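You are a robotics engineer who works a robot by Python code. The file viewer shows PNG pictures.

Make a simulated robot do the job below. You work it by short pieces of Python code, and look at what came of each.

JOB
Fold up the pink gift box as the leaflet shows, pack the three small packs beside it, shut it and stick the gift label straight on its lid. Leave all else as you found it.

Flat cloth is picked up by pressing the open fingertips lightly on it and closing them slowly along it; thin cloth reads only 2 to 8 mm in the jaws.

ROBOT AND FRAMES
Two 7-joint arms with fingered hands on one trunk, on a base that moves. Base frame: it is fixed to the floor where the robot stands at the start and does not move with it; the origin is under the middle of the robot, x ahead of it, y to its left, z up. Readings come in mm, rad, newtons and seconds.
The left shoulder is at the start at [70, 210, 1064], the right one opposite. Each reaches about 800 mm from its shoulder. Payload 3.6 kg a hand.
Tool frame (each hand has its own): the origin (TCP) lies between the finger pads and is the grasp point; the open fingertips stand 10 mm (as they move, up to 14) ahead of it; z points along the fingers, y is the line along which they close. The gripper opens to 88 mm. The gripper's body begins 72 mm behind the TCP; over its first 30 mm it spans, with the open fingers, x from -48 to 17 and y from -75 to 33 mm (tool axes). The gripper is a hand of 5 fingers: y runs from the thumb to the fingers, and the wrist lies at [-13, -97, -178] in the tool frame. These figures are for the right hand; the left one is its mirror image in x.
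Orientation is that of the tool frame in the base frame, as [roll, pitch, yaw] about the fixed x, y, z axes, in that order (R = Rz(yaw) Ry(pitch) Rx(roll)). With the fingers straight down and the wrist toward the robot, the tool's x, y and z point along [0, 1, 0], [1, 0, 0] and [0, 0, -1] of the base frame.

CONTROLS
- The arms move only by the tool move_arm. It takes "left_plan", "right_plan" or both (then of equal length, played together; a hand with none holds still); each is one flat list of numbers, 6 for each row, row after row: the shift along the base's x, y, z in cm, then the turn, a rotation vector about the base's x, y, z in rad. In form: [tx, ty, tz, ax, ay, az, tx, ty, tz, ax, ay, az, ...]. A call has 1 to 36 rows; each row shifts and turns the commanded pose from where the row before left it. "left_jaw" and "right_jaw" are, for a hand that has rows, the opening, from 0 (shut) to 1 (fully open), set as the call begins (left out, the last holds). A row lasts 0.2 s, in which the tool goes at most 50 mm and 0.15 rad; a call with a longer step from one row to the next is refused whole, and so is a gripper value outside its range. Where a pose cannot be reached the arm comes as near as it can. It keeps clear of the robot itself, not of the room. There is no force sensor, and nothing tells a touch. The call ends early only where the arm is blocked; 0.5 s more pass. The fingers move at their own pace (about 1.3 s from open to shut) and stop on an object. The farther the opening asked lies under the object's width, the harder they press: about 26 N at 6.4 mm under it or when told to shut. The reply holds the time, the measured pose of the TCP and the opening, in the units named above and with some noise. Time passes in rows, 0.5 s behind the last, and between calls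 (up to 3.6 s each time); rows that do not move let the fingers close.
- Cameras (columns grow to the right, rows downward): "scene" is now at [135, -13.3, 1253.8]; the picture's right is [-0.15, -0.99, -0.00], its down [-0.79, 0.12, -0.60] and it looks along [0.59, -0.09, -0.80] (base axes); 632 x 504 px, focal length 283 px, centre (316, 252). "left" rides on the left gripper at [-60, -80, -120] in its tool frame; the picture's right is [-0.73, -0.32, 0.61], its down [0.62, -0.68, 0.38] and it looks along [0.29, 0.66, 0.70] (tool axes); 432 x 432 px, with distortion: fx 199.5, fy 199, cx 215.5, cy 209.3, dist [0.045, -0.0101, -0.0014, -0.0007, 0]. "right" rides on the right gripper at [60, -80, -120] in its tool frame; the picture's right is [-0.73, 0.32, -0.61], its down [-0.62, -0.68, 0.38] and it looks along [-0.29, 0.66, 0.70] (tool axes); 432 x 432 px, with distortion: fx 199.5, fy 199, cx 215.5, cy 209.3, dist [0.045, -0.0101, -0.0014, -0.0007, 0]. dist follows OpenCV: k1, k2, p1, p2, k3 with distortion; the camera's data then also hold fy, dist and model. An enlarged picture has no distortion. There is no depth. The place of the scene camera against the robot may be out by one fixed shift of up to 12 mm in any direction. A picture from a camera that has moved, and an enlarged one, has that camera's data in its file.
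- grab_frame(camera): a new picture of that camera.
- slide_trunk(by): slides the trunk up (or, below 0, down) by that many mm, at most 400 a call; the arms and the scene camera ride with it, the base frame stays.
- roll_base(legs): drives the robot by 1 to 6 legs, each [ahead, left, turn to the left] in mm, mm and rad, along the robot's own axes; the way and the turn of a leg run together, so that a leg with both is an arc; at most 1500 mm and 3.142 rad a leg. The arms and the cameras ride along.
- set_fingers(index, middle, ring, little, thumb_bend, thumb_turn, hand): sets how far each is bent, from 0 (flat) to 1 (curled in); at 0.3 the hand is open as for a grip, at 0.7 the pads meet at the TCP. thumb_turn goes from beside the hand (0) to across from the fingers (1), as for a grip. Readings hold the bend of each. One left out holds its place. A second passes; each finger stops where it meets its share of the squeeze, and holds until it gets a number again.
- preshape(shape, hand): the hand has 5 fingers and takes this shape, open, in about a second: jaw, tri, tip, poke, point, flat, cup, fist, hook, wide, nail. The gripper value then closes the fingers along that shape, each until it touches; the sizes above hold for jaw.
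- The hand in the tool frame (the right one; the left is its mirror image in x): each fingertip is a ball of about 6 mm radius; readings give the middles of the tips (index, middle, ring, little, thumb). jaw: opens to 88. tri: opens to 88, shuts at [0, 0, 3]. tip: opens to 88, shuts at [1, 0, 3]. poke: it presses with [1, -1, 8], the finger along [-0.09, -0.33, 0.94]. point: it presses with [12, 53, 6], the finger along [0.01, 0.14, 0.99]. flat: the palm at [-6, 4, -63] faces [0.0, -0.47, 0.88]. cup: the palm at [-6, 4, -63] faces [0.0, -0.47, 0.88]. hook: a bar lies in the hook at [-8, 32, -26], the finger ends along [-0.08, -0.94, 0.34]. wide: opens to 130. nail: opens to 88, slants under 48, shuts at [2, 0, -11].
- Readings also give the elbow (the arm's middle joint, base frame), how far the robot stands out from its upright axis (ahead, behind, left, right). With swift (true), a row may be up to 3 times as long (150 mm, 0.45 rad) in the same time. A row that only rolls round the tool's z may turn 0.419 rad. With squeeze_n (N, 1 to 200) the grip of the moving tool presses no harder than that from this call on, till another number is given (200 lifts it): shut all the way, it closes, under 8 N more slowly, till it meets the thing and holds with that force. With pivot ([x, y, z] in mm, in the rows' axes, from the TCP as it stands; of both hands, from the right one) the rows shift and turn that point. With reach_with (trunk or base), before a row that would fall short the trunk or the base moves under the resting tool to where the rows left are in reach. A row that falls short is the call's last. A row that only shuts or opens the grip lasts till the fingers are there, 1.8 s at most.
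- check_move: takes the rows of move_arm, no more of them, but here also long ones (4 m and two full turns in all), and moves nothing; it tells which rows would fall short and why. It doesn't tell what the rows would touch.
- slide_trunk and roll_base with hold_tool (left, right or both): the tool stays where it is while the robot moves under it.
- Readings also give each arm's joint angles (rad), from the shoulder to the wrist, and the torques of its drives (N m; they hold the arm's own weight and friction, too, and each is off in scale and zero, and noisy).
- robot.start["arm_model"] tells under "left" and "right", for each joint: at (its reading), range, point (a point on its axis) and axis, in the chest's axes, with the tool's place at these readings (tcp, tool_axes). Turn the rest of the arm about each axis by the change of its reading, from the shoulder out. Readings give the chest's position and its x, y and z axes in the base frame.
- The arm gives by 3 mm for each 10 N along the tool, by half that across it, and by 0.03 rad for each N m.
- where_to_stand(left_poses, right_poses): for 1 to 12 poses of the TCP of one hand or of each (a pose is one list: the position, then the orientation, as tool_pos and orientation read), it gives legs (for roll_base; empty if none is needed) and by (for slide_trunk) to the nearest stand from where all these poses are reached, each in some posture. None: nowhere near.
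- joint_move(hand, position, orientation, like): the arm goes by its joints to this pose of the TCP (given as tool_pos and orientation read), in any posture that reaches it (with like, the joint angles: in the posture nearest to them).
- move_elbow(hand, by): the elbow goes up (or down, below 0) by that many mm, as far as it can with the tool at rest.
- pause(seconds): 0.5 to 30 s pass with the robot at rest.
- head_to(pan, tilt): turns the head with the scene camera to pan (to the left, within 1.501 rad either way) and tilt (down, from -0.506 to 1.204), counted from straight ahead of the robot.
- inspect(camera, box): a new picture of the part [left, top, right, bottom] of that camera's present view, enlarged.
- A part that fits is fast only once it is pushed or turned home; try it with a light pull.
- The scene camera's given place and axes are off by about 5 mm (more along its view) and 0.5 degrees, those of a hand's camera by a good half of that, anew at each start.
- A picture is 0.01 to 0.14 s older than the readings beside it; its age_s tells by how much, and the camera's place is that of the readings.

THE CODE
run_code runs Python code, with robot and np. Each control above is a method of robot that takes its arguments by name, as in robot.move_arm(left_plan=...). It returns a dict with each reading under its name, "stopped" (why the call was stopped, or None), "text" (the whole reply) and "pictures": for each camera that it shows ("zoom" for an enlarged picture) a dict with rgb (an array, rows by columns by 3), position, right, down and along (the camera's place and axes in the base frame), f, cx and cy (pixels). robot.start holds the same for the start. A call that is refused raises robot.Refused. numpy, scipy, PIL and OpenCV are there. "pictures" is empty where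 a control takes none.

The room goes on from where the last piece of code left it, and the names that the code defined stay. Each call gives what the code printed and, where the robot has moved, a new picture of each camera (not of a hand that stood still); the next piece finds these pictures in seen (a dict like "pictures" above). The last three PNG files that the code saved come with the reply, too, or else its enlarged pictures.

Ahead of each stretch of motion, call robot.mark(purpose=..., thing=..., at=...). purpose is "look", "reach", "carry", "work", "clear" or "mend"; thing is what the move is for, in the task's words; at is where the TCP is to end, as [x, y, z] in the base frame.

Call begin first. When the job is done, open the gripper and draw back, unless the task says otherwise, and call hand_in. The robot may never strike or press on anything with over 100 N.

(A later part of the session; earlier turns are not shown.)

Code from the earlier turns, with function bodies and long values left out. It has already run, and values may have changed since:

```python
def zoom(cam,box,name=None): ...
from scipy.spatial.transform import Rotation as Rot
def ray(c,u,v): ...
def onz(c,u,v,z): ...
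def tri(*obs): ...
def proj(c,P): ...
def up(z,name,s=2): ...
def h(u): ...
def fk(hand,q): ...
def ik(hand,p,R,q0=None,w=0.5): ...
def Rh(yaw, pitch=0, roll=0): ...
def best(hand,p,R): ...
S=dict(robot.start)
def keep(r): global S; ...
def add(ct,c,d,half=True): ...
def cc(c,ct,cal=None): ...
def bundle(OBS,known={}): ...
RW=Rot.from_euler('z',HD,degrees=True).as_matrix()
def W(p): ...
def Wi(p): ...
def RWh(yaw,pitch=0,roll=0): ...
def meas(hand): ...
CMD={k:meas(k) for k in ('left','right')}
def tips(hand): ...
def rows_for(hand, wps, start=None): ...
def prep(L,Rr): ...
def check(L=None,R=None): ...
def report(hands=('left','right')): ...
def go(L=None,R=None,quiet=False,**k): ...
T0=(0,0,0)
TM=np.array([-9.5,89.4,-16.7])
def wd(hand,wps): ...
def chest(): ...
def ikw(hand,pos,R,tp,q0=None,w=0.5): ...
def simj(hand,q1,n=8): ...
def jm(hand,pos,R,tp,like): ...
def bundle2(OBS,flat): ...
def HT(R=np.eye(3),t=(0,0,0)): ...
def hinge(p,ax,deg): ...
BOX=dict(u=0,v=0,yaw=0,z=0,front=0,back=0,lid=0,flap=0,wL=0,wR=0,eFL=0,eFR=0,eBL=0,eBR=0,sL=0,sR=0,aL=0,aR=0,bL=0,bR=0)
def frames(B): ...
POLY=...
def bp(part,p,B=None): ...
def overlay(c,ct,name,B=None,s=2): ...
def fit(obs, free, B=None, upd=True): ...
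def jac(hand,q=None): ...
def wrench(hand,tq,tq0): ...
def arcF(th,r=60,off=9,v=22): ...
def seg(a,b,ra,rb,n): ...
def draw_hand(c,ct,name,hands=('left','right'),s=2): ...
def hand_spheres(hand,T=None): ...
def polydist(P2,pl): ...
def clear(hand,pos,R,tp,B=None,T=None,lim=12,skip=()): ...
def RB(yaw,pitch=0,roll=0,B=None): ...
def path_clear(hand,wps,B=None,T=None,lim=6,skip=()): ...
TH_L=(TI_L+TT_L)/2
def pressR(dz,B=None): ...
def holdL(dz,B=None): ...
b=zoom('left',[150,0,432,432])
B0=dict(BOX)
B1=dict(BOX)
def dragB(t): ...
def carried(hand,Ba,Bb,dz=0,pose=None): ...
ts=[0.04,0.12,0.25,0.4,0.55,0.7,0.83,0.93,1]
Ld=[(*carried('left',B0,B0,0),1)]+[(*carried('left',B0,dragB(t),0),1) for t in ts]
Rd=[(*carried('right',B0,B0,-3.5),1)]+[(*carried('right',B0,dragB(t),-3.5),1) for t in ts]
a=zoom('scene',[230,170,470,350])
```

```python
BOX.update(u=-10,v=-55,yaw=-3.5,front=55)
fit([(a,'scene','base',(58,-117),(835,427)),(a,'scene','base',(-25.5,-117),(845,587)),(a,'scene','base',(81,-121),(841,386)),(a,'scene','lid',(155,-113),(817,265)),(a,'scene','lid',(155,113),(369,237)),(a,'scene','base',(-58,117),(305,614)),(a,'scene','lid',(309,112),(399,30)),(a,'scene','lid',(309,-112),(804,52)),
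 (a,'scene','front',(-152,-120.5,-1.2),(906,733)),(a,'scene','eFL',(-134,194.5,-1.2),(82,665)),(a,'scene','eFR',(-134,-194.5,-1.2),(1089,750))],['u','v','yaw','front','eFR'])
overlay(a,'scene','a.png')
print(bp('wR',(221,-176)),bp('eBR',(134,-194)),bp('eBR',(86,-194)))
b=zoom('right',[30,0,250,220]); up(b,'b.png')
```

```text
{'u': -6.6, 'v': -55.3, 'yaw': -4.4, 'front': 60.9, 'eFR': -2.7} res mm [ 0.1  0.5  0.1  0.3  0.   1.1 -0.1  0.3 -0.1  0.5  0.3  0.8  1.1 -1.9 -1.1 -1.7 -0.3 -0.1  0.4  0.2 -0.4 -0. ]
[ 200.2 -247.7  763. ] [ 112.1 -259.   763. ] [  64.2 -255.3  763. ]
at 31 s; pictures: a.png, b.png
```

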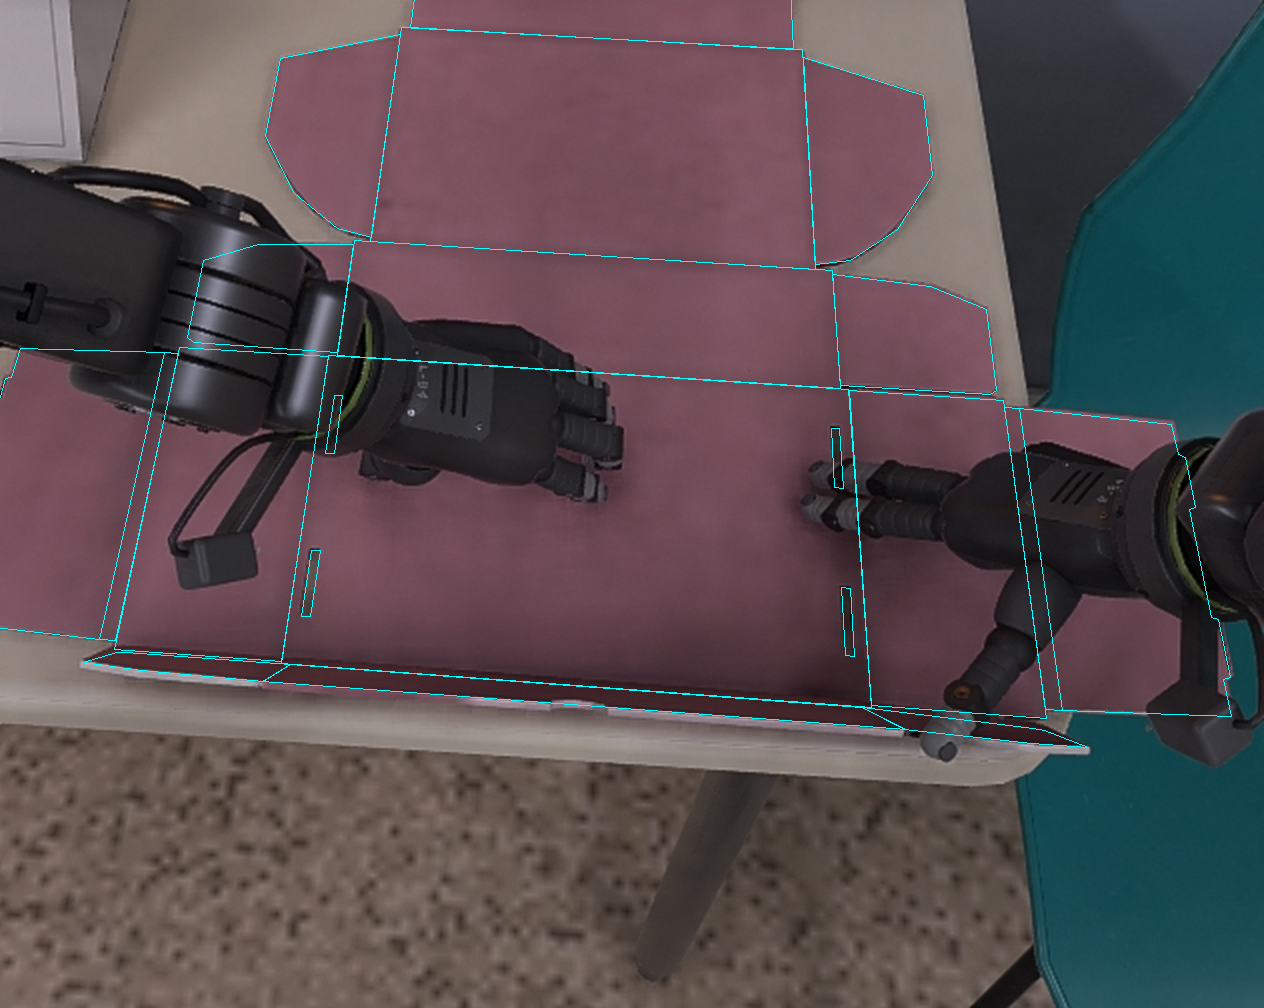

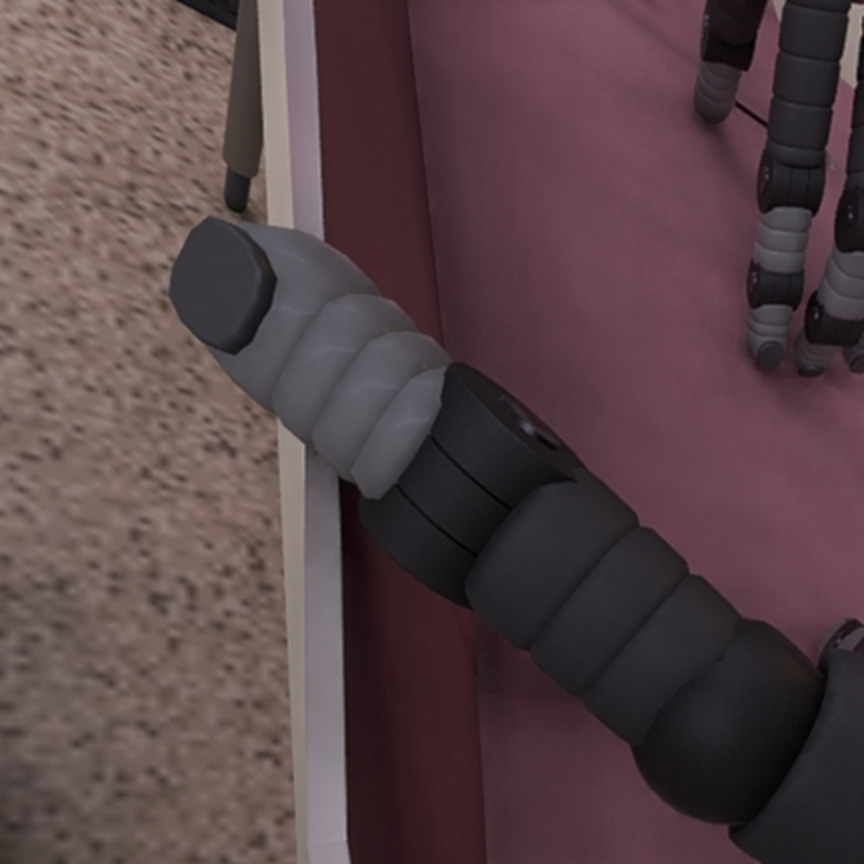

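```python
BOX.update(front=74,eFR=0)
def pinchF(r,v,dz=0,B=None,yaw=-6): return (bp('front',(-81-r,v,-1.2),B)+[0,0,dz],RB(yaw,12,0,B),T0)
pl,Rl=CMD['left']; pr,Rr=CMD['right']
Lw=[(Wi(pl),Rl,T0,1),(Wi(pl)+[0,0,30],Rl,T0,1),(bp('base',(-15,40,95)),RB(-65,5,10),T0,4),(*pinchF(48,38,45),8)]
Rw=[(Wi(pr)+[0,0,35],Rr,T0,2),((70,-290,815),RWh(45,0),TM,8),((100,-345,805),RWh(45,0),TM,4)]
print(wd('left',Lw)); path_clear('left',Lw); path_clear('right',Rw)
B0=dict(BOX); B1=dict(BOX); B1.update(u=-8,v=-85,yaw=-24)
L2=[(*pinchF(48,38),2)]+[(*pinchF(48,38,1,dragB(t)),1) for t in (0.15,0.4,0.65,0.87,1)]
print(robot.check_move(**prep(Lw+L2,Rw)[0])['text'][:300])
TI=np.array([9.8,82.4,-22.1])
def arcB(th,r,v,off,B=None):
    t=np.radians(th); return bp('base',(81+r*np.cos(t)+off*np.sin(t),v,r*np.sin(t)-off*np.cos(t)),B)
q=None
for th,r_,v,off,yaw in ((0,130,-190,22,69),(0,130,-150,22,69),(15,130,-135,12,72),(40,128,-125,9,82),(70,125,-120,9,92),(95,125,-120,9,95),(120,125,-120,9,95)):
    B=dict(B1); B['back']=th
    q,e,mg,el=ikw('right',arcB(th,r_,v,off,B1),RB(yaw,3,0,B1),TI,q,2)
    print(th,arcB(th,r_,v,off,B1),round(e,1),round(mg,2),clear('right',arcB(th,r_,v,off,B1),RB(yaw,3,0,B1),TI,B,lim=8))
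```

```text
[436. 422. 408. 393. 379. 365. 348. 333. 319. 308. 299. 293. 289. 288.]
   left 1 {'base:f1': 0.1, 'base:f0': -2.6, 'base:thumb': -2.4, 'table:f1': 2.6, 'table:f0': -0.1, 'table:thumb': 0.1}
every row is in reach
left fingertips at the last pose, as now bent (base frame): [[559.0, -486.0, 820.0], [564.0, -473.0, 819.0], [567.0, -459.0, 822.0], [566.0, -445.0, 837.0], [467.0, -450.0, 800.0]]
right fingertips at the last pose, as now bent (base frame): [[736.0, -754.0, 809.0], [757.0, -75
0 [ 107.5 -344.4  741. ] 0.0 0.53 {}
0 [ 123.7 -307.9  741. ] 0.0 0.58 {'wR:f1': 0.0, 'wR:f0': 2.0}
15 [ 128.6 -293.6  785.1] 0.0 0.56 {'wR:f1': -7.1, 'wR:f0': -6.6}
40 [ 110.  -274.4  838.4] 0.0 0.47 {'wR:f1': -7.6, 'wR:f0': -6.0}
70 [  64.  -248.4  877.4] 0.0 0.41 {'lid:f0': 6.2, 'wR:f0': -7.3, 'wR:palm': 2.5}
95 [  15.4 -226.8  888.3] 0.0 0.45 {'lid:f0': 5.4, 'wR:f0': 0.3}
120 [ -32.8 -205.3  875.8] 0.0 0.55 {'lid:f0': 4.7, 'wR:f0': -1.1}
at 31 s; pictures: scene
```

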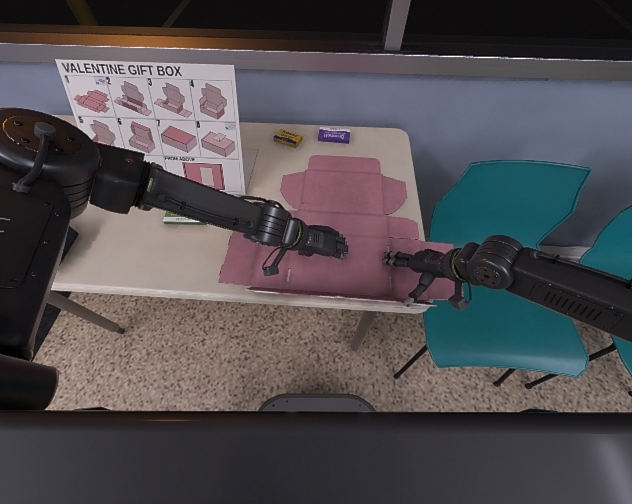

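```python
robot.mark(purpose='mend',thing='front wall of the gift box: pinch it to shift the blank',at=W(pinchF(48,38,45)[0]).tolist())
go(Lw,Rw)
a=zoom('scene',[215,190,445,345]); overlay(a,'scene','a.png')
```

```text
left tcp [-98.8  -7.7 856.1] err [-0.   2.4  2.3] rot [-0.1  0.   0.2] w 82.5 elbow [ -99.3  162.2 1236.8]
   tips [[-51.2, -21.0, 865.0], [-47.3, -7.3, 862.5], [-46.7, 6.5, 866.8], [-49.3, 19.6, 881.9], [-148.0, 0.8, 844.3]]
   q [1.911, -0.098, -2.407, 2.344, 0.546, -1.412, 2.615] tq [10.64, 2.91, 1.81, 0.4, -0.15, -0.49, -0.05] bend [0.3, 0.3, 0.3, 0.3, 0.34, 0.97]
right tcp [  30.6 -403.1  788.3] err [ 0.5 -1.6  0. ] rot [0.1 0.2 0.1] w 125.8 elbow [-304.5 -490.2 1068.9]
   tips [[81.9, -337.5, 808.6], [99.8, -346.1, 805.4], [40.1, -423.9, 841.1], [46.6, -429.5, 844.0], [-51.4, -356.2, 855.6]]
   q [0.675, 1.25, -1.021, 1.438, 1.895, -0.763, -0.942] tq [8.55, 9.54, 6.59, 0.92, 0.25, 0.19, -0.06] bend [0.0, 0.0, 1.0, 1.0, 0.3, 0.07]
at 35 s; pictures: scene, right, left, a.png
```

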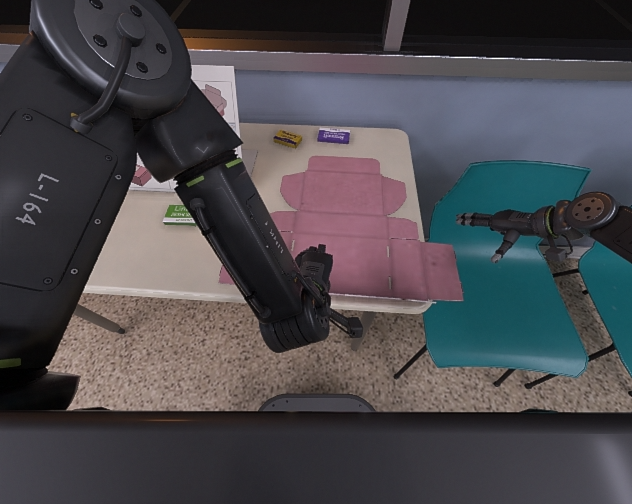

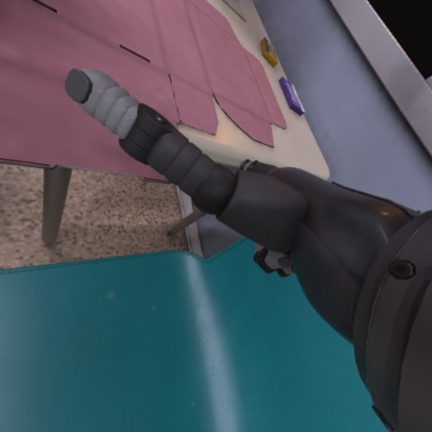

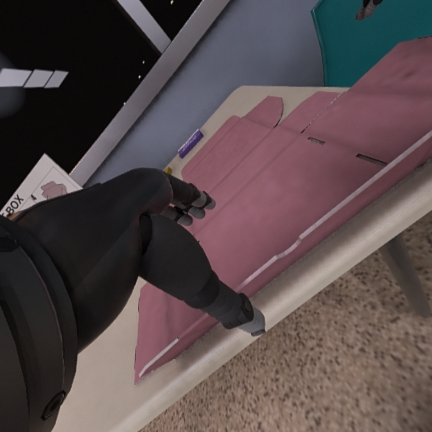

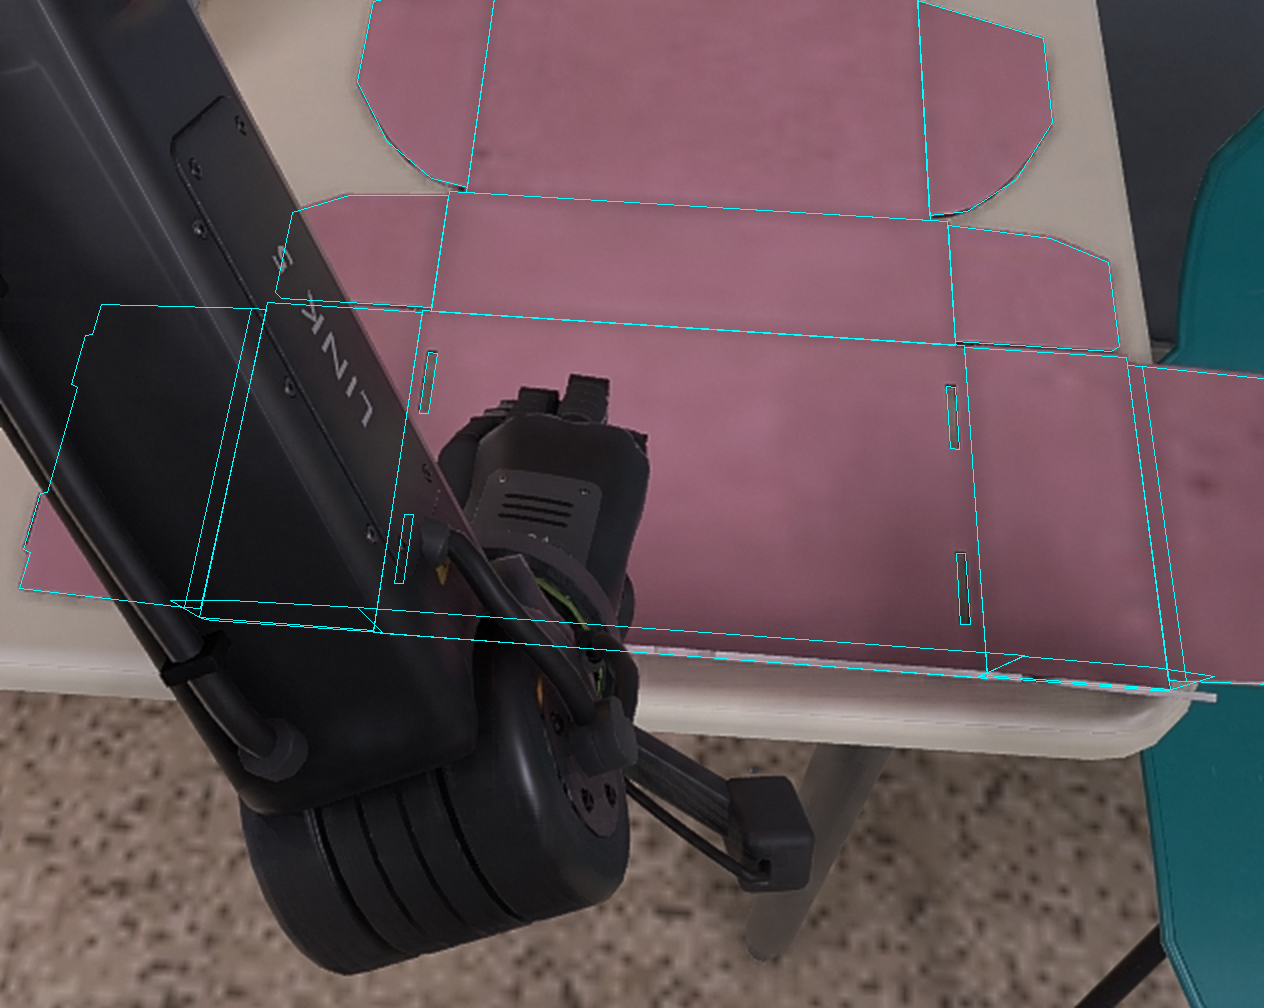

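```python
fit([(a,'scene','front',(-152,-120.5,-1.2),(1021,676)),(a,'scene','eFR',(-134,-194.5,-1.2),(1216,698))],['front'])
def pinchF(r,v,dz=0,B=None,yaw=-3,pitch=12): return (bp('front',(-81-r,v,-1.2),B)+[0,0,dz],RB(yaw,pitch,0,B),(0,0,2))
robot.mark(purpose='reach',thing='front wall of the gift box',at=W(pinchF(50,36)[0]).tolist())
Lw=[(*pinchF(50,36),4)]
B=dict(BOX)
def foldF(th,r,pitch):
    B=dict(BOX);B['front']=th; return pinchF(r,36,0,B,-3,pitch)
L2=[(*foldF(t,49-min(2,(t-67)/12),12-(t-67)*0.45),1) for t in (75,87,100,112,124,135,143)]
print(robot.check_move(**prep(Lw+L2,None)[0])['text'][:300])
go(Lw,None,left_jaw=0.4)
r=go([(*pinchF(50,36),1)],None,left_jaw=0.0)
b=zoom('left',[140,170,340,370]); overlay(b,'left','b.png')
```

```text
{'front': 68.2} res mm [ 0.9  1.2 -0.6 -1.5]
every row is in reach
left fingertips at the last pose, as now bent (base frame): [[592.0, -465.0, 775.0], [591.0, -451.0, 774.0], [591.0, -437.0, 777.0], [594.0, -424.0, 793.0], [499.0, -467.0, 814.0]]
left tcp [-104.3  -11.4  813.3] err [0.3 0.2 2.4] rot [ 0.   0.2 -0.1] w 32.2 elbow [-105.2  116.8 1209. ]
   tips [[-84.0, -19.8, 814.8], [-80.4, -5.1, 815.3], [-77.7, 8.6, 817.9], [-76.9, 21.1, 828.4], [-121.8, -10.0, 806.8]]
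   q [1.843, -0.255, -2.513, 2.25, 0.559, -1.41, 2.779] tq [10.49, 3.0, 1.17, 0.67, -0.12, -0.65, 0.02] bend [0.57, 0.55, 0.54, 0.54, 0.58, 1.0]
left tcp [-104.4  -11.5  813.5] err [0.2 0.1 2.6] rot [ 0.2 -0.  -0.2] w 0.3 elbow [-104.2  118.5 1209.9]
   tips [[-101.8, -17.1, 812.2], [-100.4, -5.8, 810.7], [-100.8, 11.1, 813.6], [-101.0, 24.6, 823.8], [-111.7, -11.5, 810.0]]
   q [1.845, -0.257, -2.513, 2.25, 0.557, -1.412, 2.777] tq [9.78, 2.04, 1.01, 1.18, 0.06, -0.18, 0.11] bend [0.71, 0.71, 0.71, 0.72, 0.68, 1.0]
at 39 s; pictures: scene, left, b.png
```

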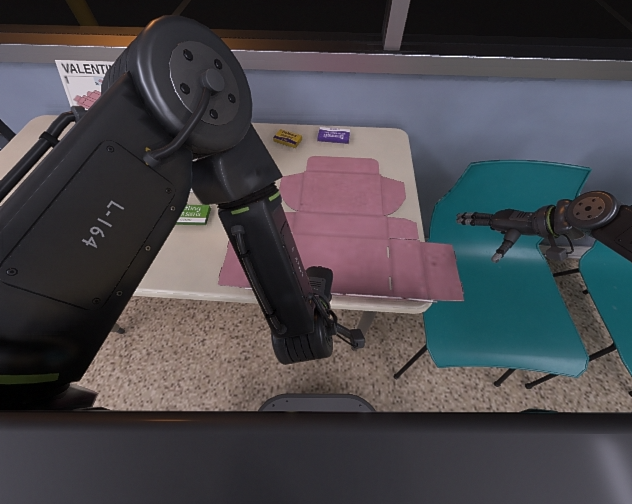

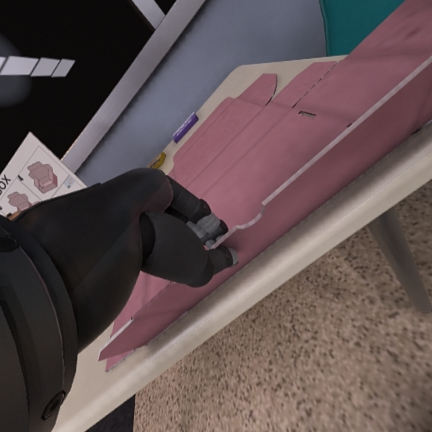

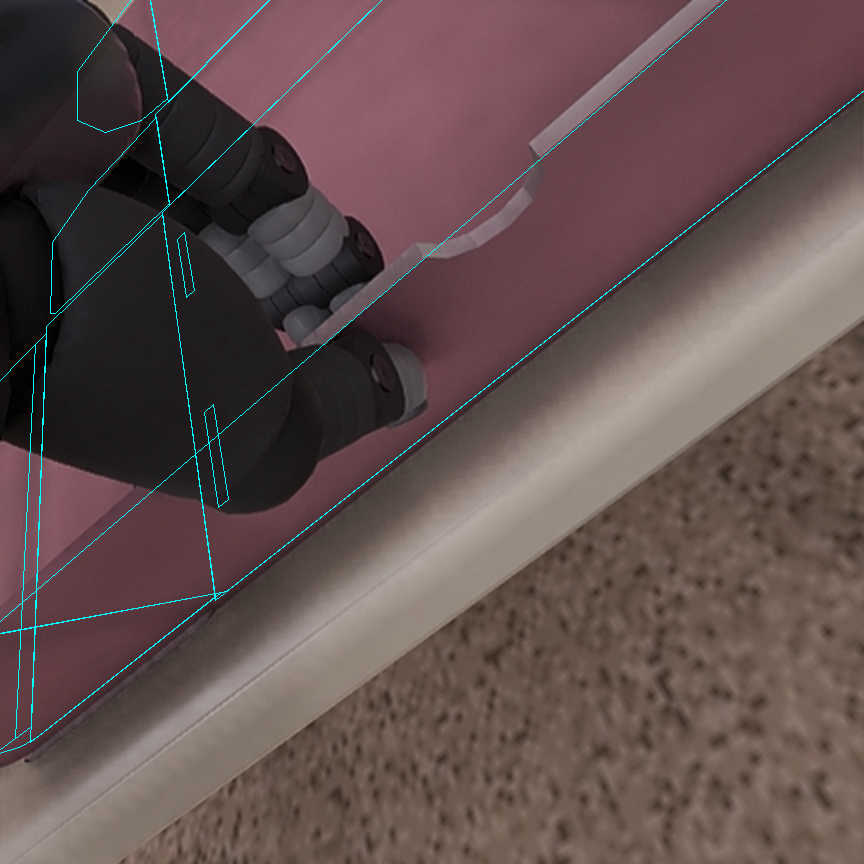

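```python
CMD['left']=meas('left')
def foldF(th,r,pitch):
    B=dict(BOX);B['front']=th; return pinchF(r,36,0,B,-3,pitch)
L2=[(*foldF(t,r_,p_),1) for t,r_,p_ in ((73,50.5,7),(82,49.5,0),(92,49,-7),(101,49,-14),(108,49,-19))]
L3=[(*foldF(t,r_,p_),1) for t,r_,p_ in ((118,49,-23),(128,49.5,-27),(137,50,-30),(144,50,-32))]
print(robot.check_move(**prep(L2+L3,None)[0])['text'][:300])
robot.mark(purpose='work',thing='fold the front wall of the gift box further',at=W(L3[-1][0]).tolist())
go(L2,None)
B=dict(BOX);B['front']=108
a=zoom('scene',[215,190,445,345]); overlay(a,'scene','a.png',B)
```

```text
every row is in reach
left fingertips at the last pose, as now bent (base frame): [[551.0, -468.0, 791.0], [550.0, -457.0, 790.0], [548.0, -440.0, 794.0], [553.0, -427.0, 802.0], [542.0, -465.0, 796.0]]
left tcp [-69.1 -13.9 812.1] err [0.9 0.4 0.2] rot [ 0.  -0.1 -0. ] w 0.0 elbow [ -89.1  228.7 1201.6]
   tips [[-68.0, -18.1, 809.1], [-67.2, -7.1, 808.7], [-66.0, 8.3, 811.0], [-60.4, 21.6, 821.5], [-77.1, -13.8, 812.8]]
   q [1.787, 0.124, -2.262, 1.957, 1.136, -0.941, 1.883] tq [10.29, 2.47, 1.16, -0.68, -0.12, -0.16, 0.06] bend [0.71, 0.71, 0.71, 0.72, 0.68, 1.0]
at 40 s; pictures: scene, left, a.png
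```

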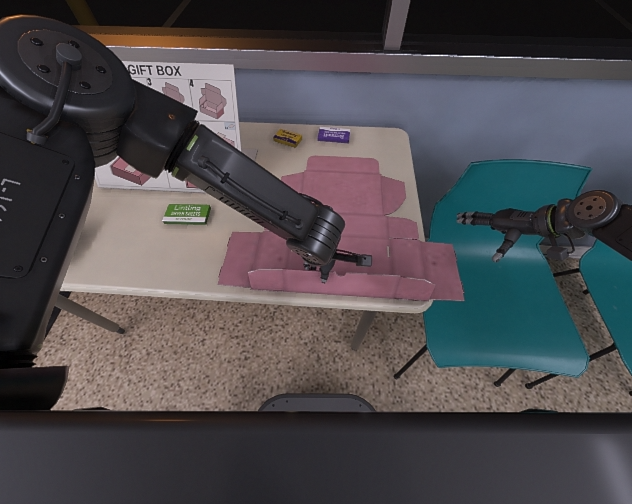

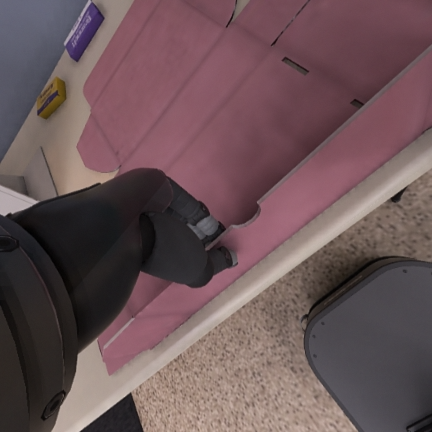

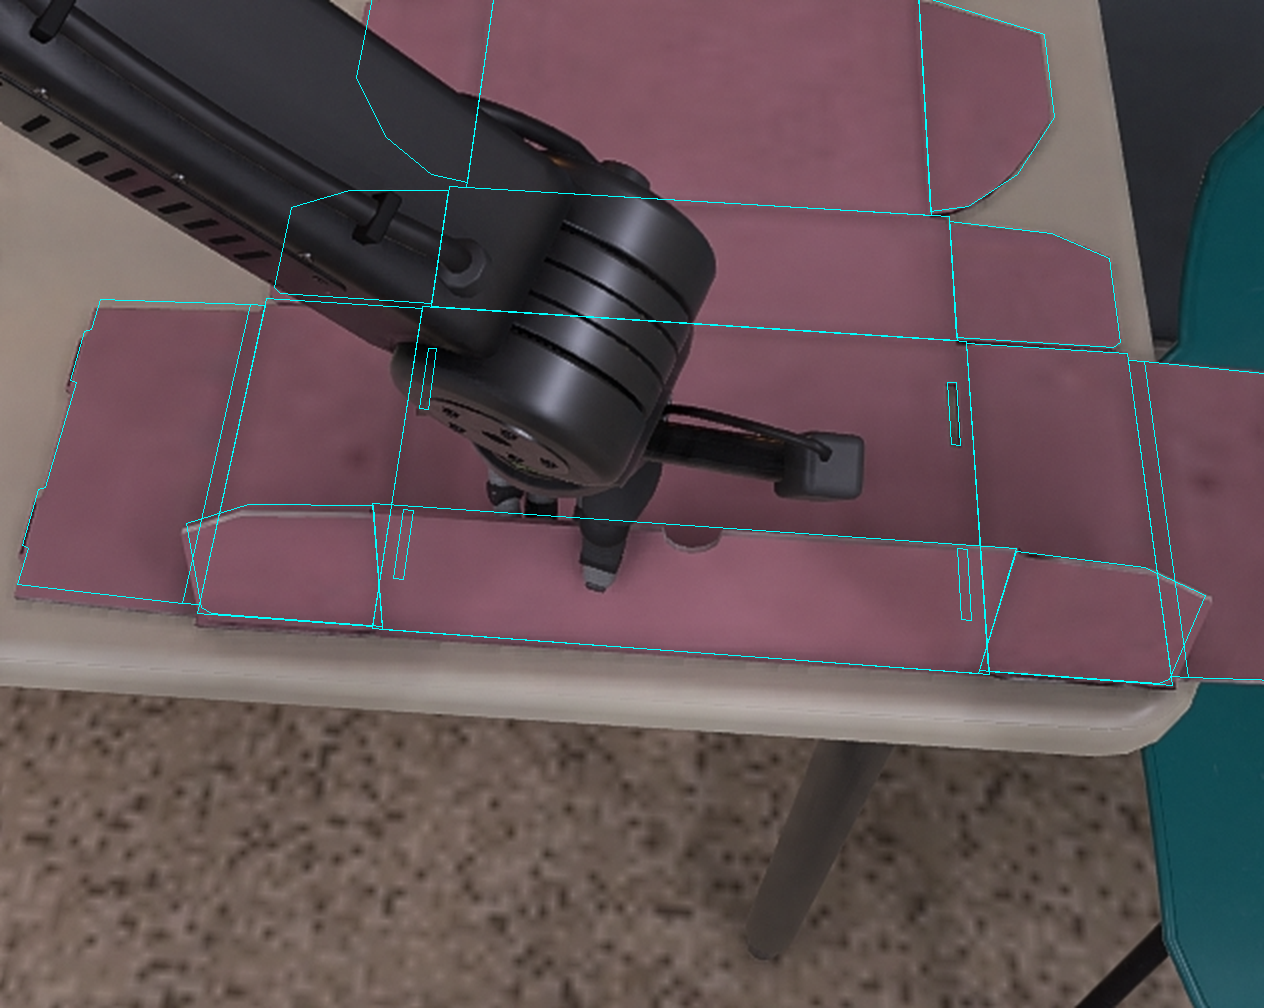

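```python
go(L3,None)
B=dict(BOX);B['front']=144
a=zoom('scene',[215,190,445,345]); overlay(a,'scene','a.png',B)
```

```text
left tcp [-43.8 -16.9 798.3] err [ 0.2 -0.6  3.2] rot [-0.1  0.2 -0.1] w 0.0 elbow [ -84.3  243.2 1150.9]
   tips [[-44.0, -21.9, 795.6], [-43.3, -5.5, 795.5], [-40.9, 5.3, 797.1], [-32.9, 17.5, 804.4], [-51.9, -16.4, 800.6]]
   q [1.627, 0.175, -2.119, 1.662, 1.484, -1.007, 1.389] tq [8.95, 1.79, -0.22, -0.5, -0.22, -0.43, 0.1] bend [0.71, 0.71, 0.71, 0.71, 0.67, 1.0]
at 42 s; pictures: scene, left, a.png
```

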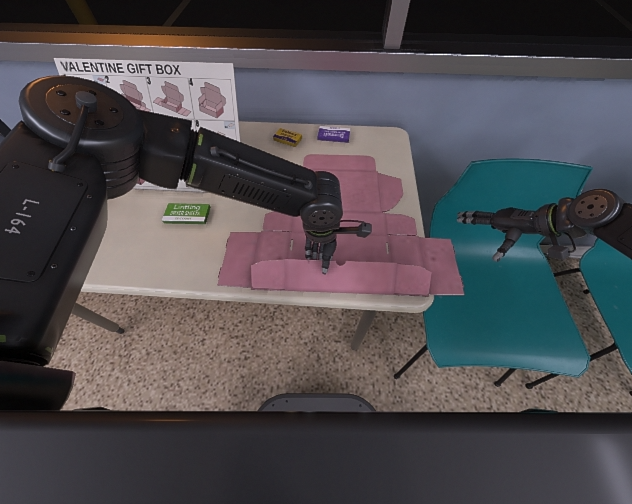

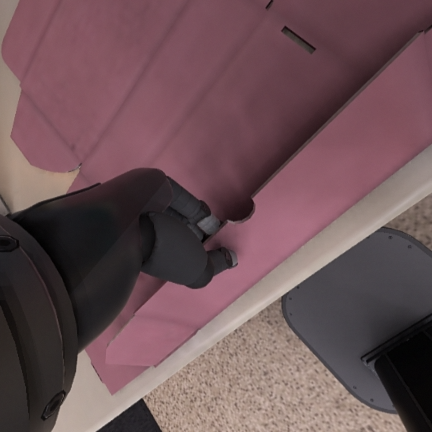

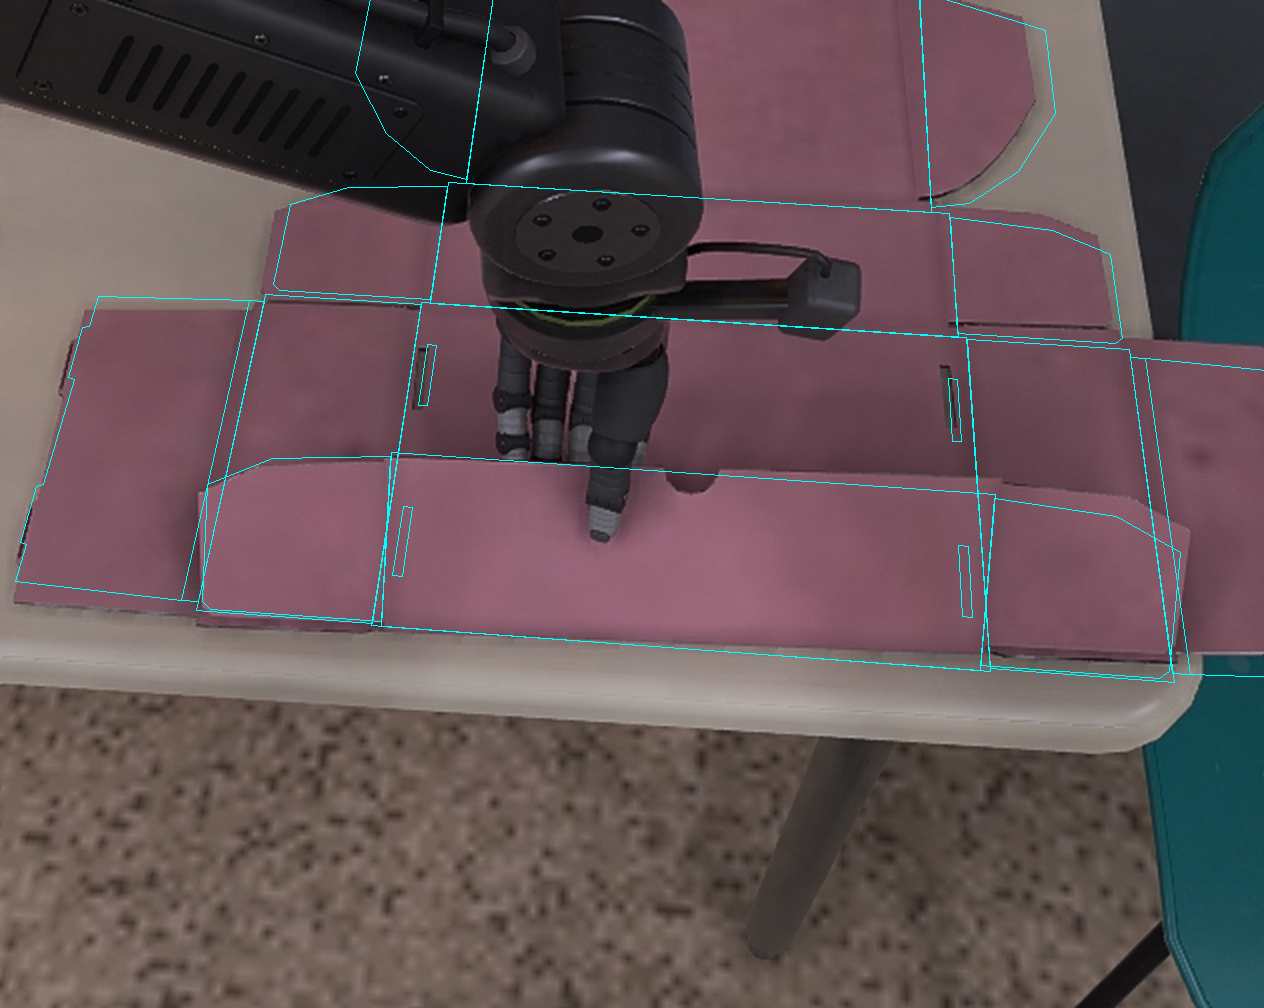

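```python
BOX['front']=140
fit([(a,'scene','base',(58,-117),(945,367)),(a,'scene','base',(81,-121),(949,325)),(a,'scene','lid',(155,-113),(919,199)),(a,'scene','base',(58,117),(423,349)),(a,'scene','bL',(-73,274),(14,602)),(a,'scene','bL',(73,274),(86,311)),
 (a,'scene','front',(-152,-120.5,-1.2),(1001,479)),(a,'scene','front',(-152,120.5,-1.2),(385,457))],['u','v','yaw','front'])
pl,Rl=meas('left'); F=frames(BOX)['front']; g=(Wi(pl+Rl@[0,0,2])-F[:3,3])@F[:3,:3]; print('pinch in wall coords',g)
def foldF(th,r,pitch,B=None,dz=0):
    B=dict(B or BOX);B['front']=th; return pinchF(r,g[1],dz,B,-5,pitch)
r0=-81-g[0]
L3=[(*foldF(t,r0-0.5,p_),1) for t,p_ in ((130,-26),(118,-19),(105,-12),(93,-6))]
B0=dict(BOX); B1=dict(BOX); B1.update(u=-8,v=-85,yaw=-24)
L4=[(*foldF(90,r0,-4,dragB(t),2),1) for t in (0.04,0.14,0.3,0.5,0.7,0.86,0.96,1)]
print(robot.check_move(**prep(L3+L4,None)[0])['text'][:100])
robot.mark(purpose='carry',thing='gift box blank, so that its lid wing overhangs the table edge',at=W(L4[-1][0]).tolist())
go(L3+L4,None)
BOX.update(B1); BOX['front']=90
a=zoom('scene',[230,170,470,350]); overlay(a,'scene','a.png')
```

```text
{'u': -4.7, 'v': -54.6, 'yaw': -2.2, 'front': 139.9} res mm [-0.2 -0.4 -0.1 -0.3 -0.4 -0.6  0.4 -0.   0.4 -0.6  0.  -0.2 -1.4  1.2  1.1  1.5]
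pinch in wall coords [-132.8   36.2   -0.3]
every row is in reach
left fingertips at the last pose, as now bent (base frame): [[526.0, -476.0, 8
left tcp [-67.3 -16.3 818.1] err [ 0.9  2.3 -0.7] rot [ 0.1 -0.1  0.4] w 0.0 elbow [ -93.2  269.8 1165.8]
   tips [[-64.4, -22.2, 814.0], [-62.4, -6.7, 816.0], [-60.6, 5.0, 820.8], [-50.8, 15.2, 828.8], [-72.8, -17.3, 817.0]]
   q [1.677, 0.271, -2.213, 2.117, 0.627, -1.005, 1.77] tq [12.51, 1.95, 3.18, 1.02, -0.26, -0.02, -0.04] bend [0.69, 0.72, 0.73, 0.72, 0.69, 1.0]
at 45 s; pictures: scene, left, a.png
```

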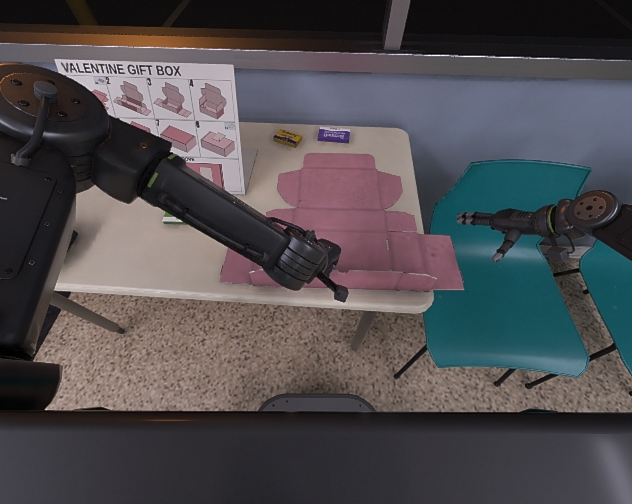

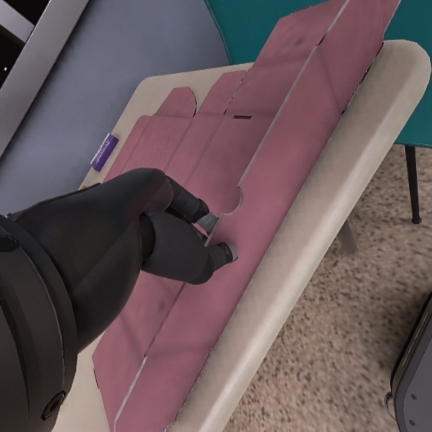

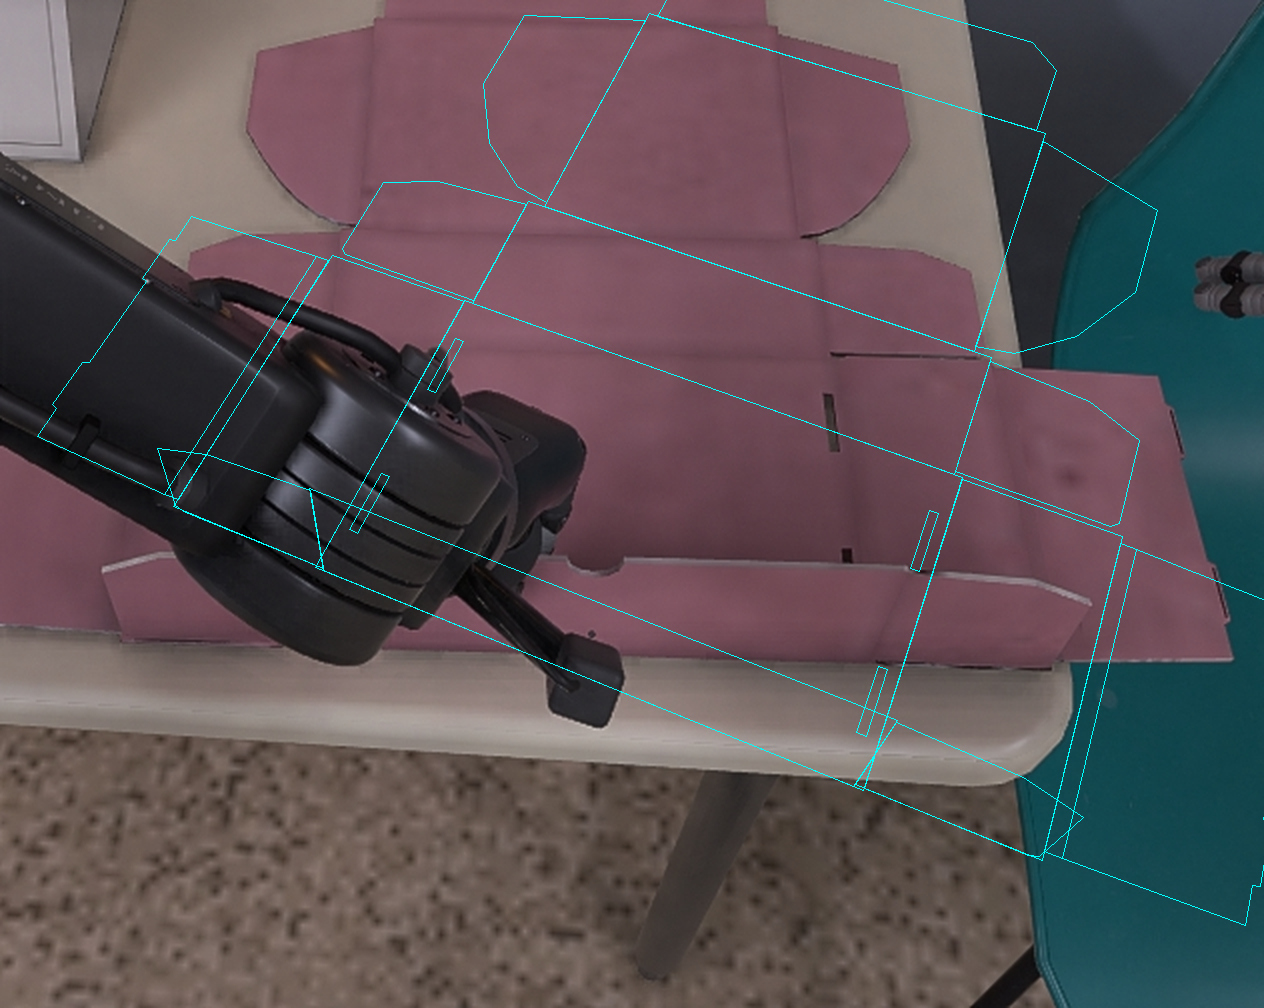

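```python
BOX.update(u=7,v=-52,yaw=-1.8,front=100)
fit([(a,'scene','base',(58,-117),(828,394)),(a,'scene','base',(25.5,-117),(834,451)),(a,'scene','base',(81,-121),(831,354)),(a,'scene','lid',(155,-113),(801,237)),(a,'scene','lid',(155,113),(354,226)),(a,'scene','lid',(309,112),(375,18)),(a,'scene','bR',(-73,-274),(1232,658)),
 (a,'scene','eFL',(-134,194.5,-1.2),(103,568)),(a,'scene','eFR',(-134,-194.5,-1.2),(1091,604))],['u','v','yaw','front'])
piv=Wi(meas('left')[0]); B0=dict(BOX)
def swing(d):
    B=dict(B0); c=piv[:2]+Rot.from_euler('z',d,degrees=True).as_matrix()[:2,:2]@(np.array([B0['u'],B0['v']])-piv[:2]); B.update(u=c[0],v=c[1],yaw=B0['yaw']+d); return B
print(swing(-23), bp('wR',(221,-176),swing(-23)))
def earin(gap,B): return (bp('eFR',(-81-35,-176,6.3+gap),B),RB(88,-8,0,B),TI)
Rw=[(bp('base',(20,-215,45)),RB(70,-5),TI,4),(*earin(22,B0),3),(*earin(4,B0),1)]
Rs=[(*earin(0,swing(d)),1) for d in (-2,-5,-9,-13,-17,-20.5,-23,-24.5)]
path_clear('right',Rw); print(wd('right',Rw+Rs))
for d in (-5,-24): print(clear('right',*earin(0,swing(d)),swing(d),lim=8))
print(robot.check_move(**prep(None,Rw+Rs)[0])['text'][:100])
```

```text
{'u': 6.0, 'v': -57.6, 'yaw': -1.6, 'front': 99.0} res mm [-0.1  0.2  0.4  0.9  0.2  0.5 -0.  -0.7  1.  -0.2  0.4 -1.4 -1.3  0.4  1.9  2.6 -2.3 -1.3]
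{'u': np.float64(-15.917796361118178), 'v': np.float64(-82.94030864798297), 'yaw': np.float64(-24.60201439406184), 'z': 0, 'front': np.float64(99.00946707615988), 'back': 0, 'lid': 0, 'flap': 0, 'wL': 0, 'wR': 0, 'eFL': 0, 'eFR': 0, 'eBL': 0, 'eBR': 0, 'sL': 0, 'sR': 0, 'aL': 0, 'aR': 0, 'bL': 0, 'bR': 0} [ 111.7 -335.   763. ]
   right 8 {'eFR:f0': 1.3}
[483. 478. 473. 467. 458. 449. 438. 422. 409. 393. 373. 352. 331. 313. 301. 293.]
{'eFR:f0': -2.7}
{'eFR:f0': -2.7}
every row is in reach
right fingertips at the last pose, as now bent (base frame): [[477.0, -680.0,
at 45 s; pictures: scene
```

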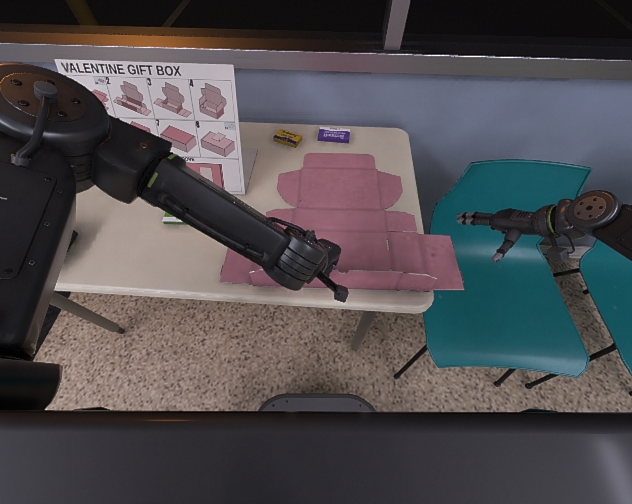

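```python
Rs=[(*earin(0,swing(d)),1) for d in (-2,-5,-9,-13,-17,-20.5,-23)]
robot.mark(purpose='mend',thing='gift box blank: swing it until the lid wing overhangs',at=(W(Rs[-1][0])-Rs[-1][1]@TI).tolist())
go(None,Rw+Rs)
BOX.update(swing(-23))
a=zoom('scene',[240,170,480,350]); overlay(a,'scene','a.png')
```

```text
right tcp [-180.6 -294.2  788.5] err [0.7 0.  2.3] rot [ 0.1 -0.1  0.1] w 125.7 elbow [-380.8 -515.4 1152. ]
   tips [[-151.2, -215.5, 798.0], [-132.3, -216.9, 793.4], [-162.0, -304.3, 842.0], [-153.9, -307.3, 844.8], [-269.3, -267.1, 858.2]]
   q [0.431, 1.649, -1.199, 2.293, 1.34, -0.494, -0.499] tq [3.21, 9.71, 4.2, 2.19, 0.15, 0.15, -0.14] bend [0.0, 0.0, 1.0, 1.0, 0.3, 0.07]
at 49 s; pictures: scene, right, a.png
```

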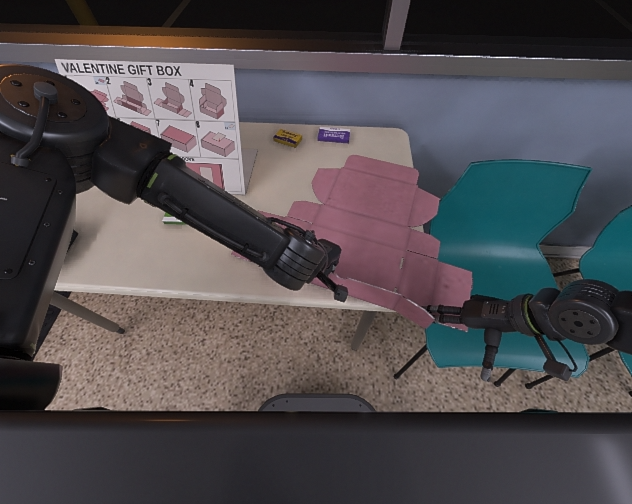

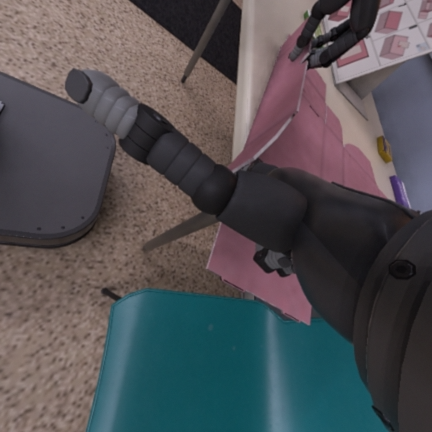

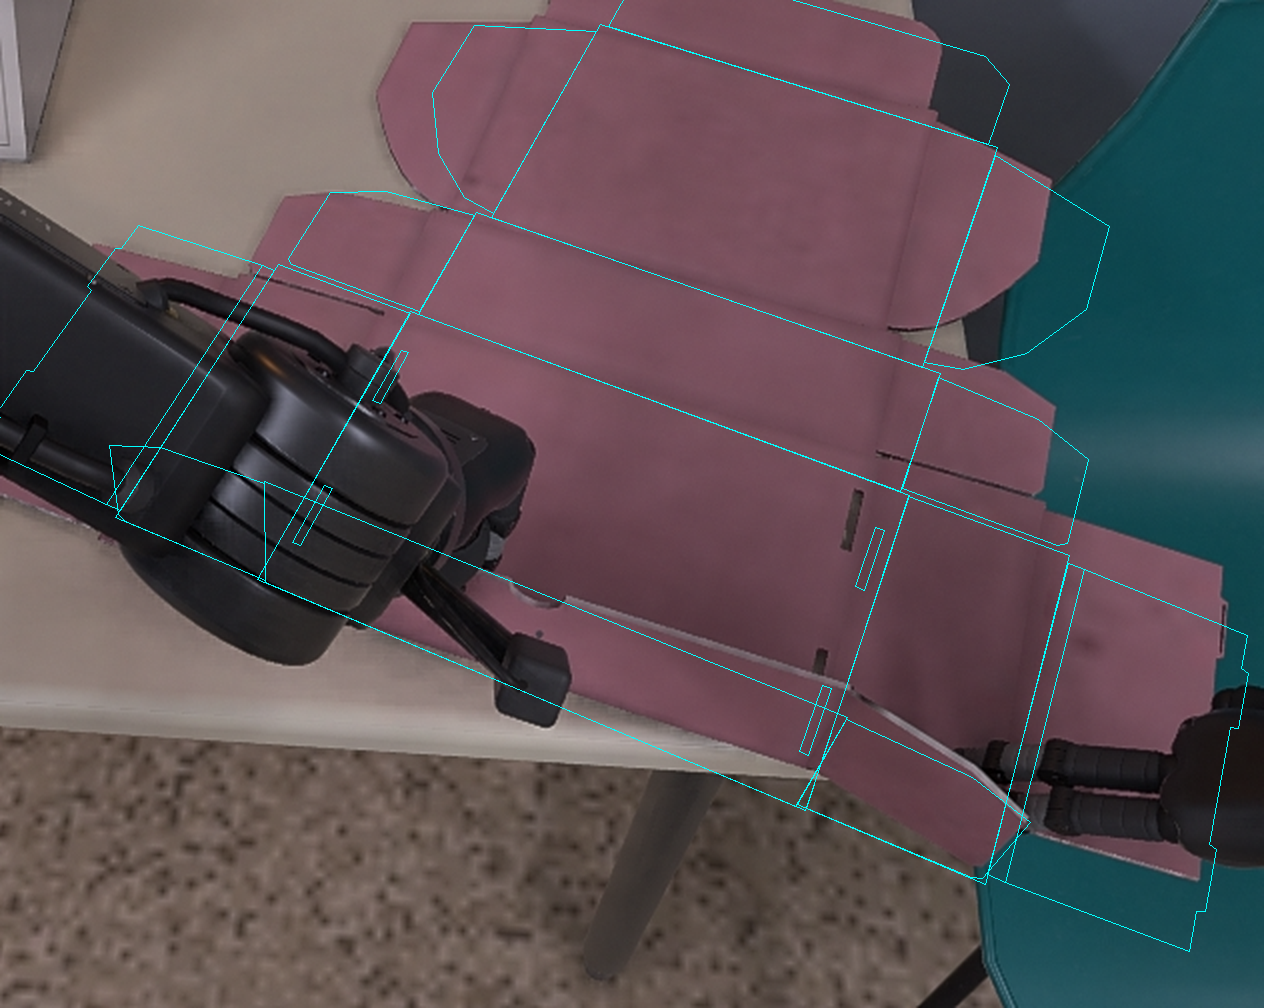

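```python
fit([(a,'scene','base',(58,-117),(858,491)),(a,'scene','base',(25.5,-117),(846,549)),(a,'scene','base',(81,-121),(876,452)),(a,'scene','lid',(155,-113),(888,326)),(a,'scene','base',(81,121),(384,313)),(a,'scene','wR',(279,-176),(1051,179)),(a,'scene','bR',(73,-274),(1221,566)),(a,'scene','wL',(279,176),(413,22)),
 (a,'scene','eFR',(-134,-194.5,-1.2),(1028,832)),(a,'scene','front',(-152,-120.5,-1.2),(848,684))],['u','v','yaw','front','eFR'])
for pt in ((221,-176),(279,-176),(205,-168),(215,-150)): print(pt,bp('wR',pt))
```

```text
{'u': -8.3, 'v': -78.2, 'yaw': -19.3, 'front': 96.3, 'eFR': -19.2} res mm [ 0.8 -0.   0.1  0.7  0.7  0.5  0.   0.3  0.3  0.2 -0.3 -0.4 -0.  -0.2 -0.4 -0.2 -3.1 -1.9  2.   1.5]
(221, -176) [ 142.  -317.4  763. ]
(279, -176) [ 196.7 -336.6  763. ]
(205, -168) [ 129.6 -304.6  763. ]
(215, -150) [ 145.  -290.9  763. ]
at 49 s; pictures: none, as the robot has not moved
```

```python
BOX.update(eFR=-3,front=94)
TJ_L=np.array([[-4.9,49.0,1.9],[8.8,50.1,2.8],[23.2,49.9,-0.3],[35.6,48.3,-16.1],[-0.2,-50.7,1.2]])
TJ_R=TJ_L*[-1,1,1]
res=[]
for yaw in (-45,-55,-65,-75):
  for lean in (15,22,30):
    for u in (-30,-20,-10,0):
      for v in (40,65):
        pos=bp('base',(u,v,6.5)); R=RB(yaw,1,lean)
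        c=clear('left',pos,R,TH_L,BOX,TJ_L,lim=30,skip=[k for k in POLY if k not in('front','eFL')]+['table']); fr=min(c.values(),default=30)
        if fr<4: continue
        best_=100
        for th in range(105,150,5):
            B=dict(BOX);B.update(back=th,lid=14)
            c=clear('left',pos,R,TH_L,B,TJ_L,lim=0,skip=[k for k in POLY if k not in('back','lid','flap','wL','eBL')]+['table'])
            if c: break
            best_=th
        res.append((best_,fr,yaw,lean,u,v,list(c)))
for r_ in sorted(res,reverse=True)[:10]: print(r_)
```

```text
(120, 12.1, -55, 30, 0, 65, ['back:f3', 'lid:wrist', 'lid:palm', 'lid:f3', 'flap:wrist', 'wL:wrist'])
(120, 12.1, -55, 30, 0, 40, ['back:f3', 'lid:wrist', 'lid:palm', 'lid:f3', 'flap:wrist'])
(120, 7.3, -75, 30, -10, 65, ['lid:wrist', 'lid:palm', 'flap:wrist', 'wL:wrist'])
(120, 6.9, -45, 30, -10, 65, ['lid:wrist', 'lid:palm', 'lid:f3', 'flap:wrist'])
(120, 6.9, -45, 30, -10, 40, ['lid:wrist', 'lid:palm', 'lid:f3', 'flap:wrist'])
(120, 6.4, -65, 30, -10, 65, ['lid:wrist', 'lid:palm', 'flap:wrist', 'wL:wrist'])
(120, 6.4, -65, 30, -10, 40, ['lid:wrist', 'lid:palm', 'flap:wrist', 'wL:wrist'])
(120, 6.2, -45, 22, -20, 65, ['lid:wrist', 'lid:palm', 'flap:wrist', 'wL:wrist'])
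(120, 6.2, -45, 22, -20, 40, ['lid:wrist', 'lid:palm', 'flap:wrist'])
(120, 6.2, -55, 30, -10, 65, ['lid:wrist', 'lid:palm', 'lid:f3', 'flap:wrist', 'wL:wrist'])
at 49 s; pictures: none, as the robot has not moved
```

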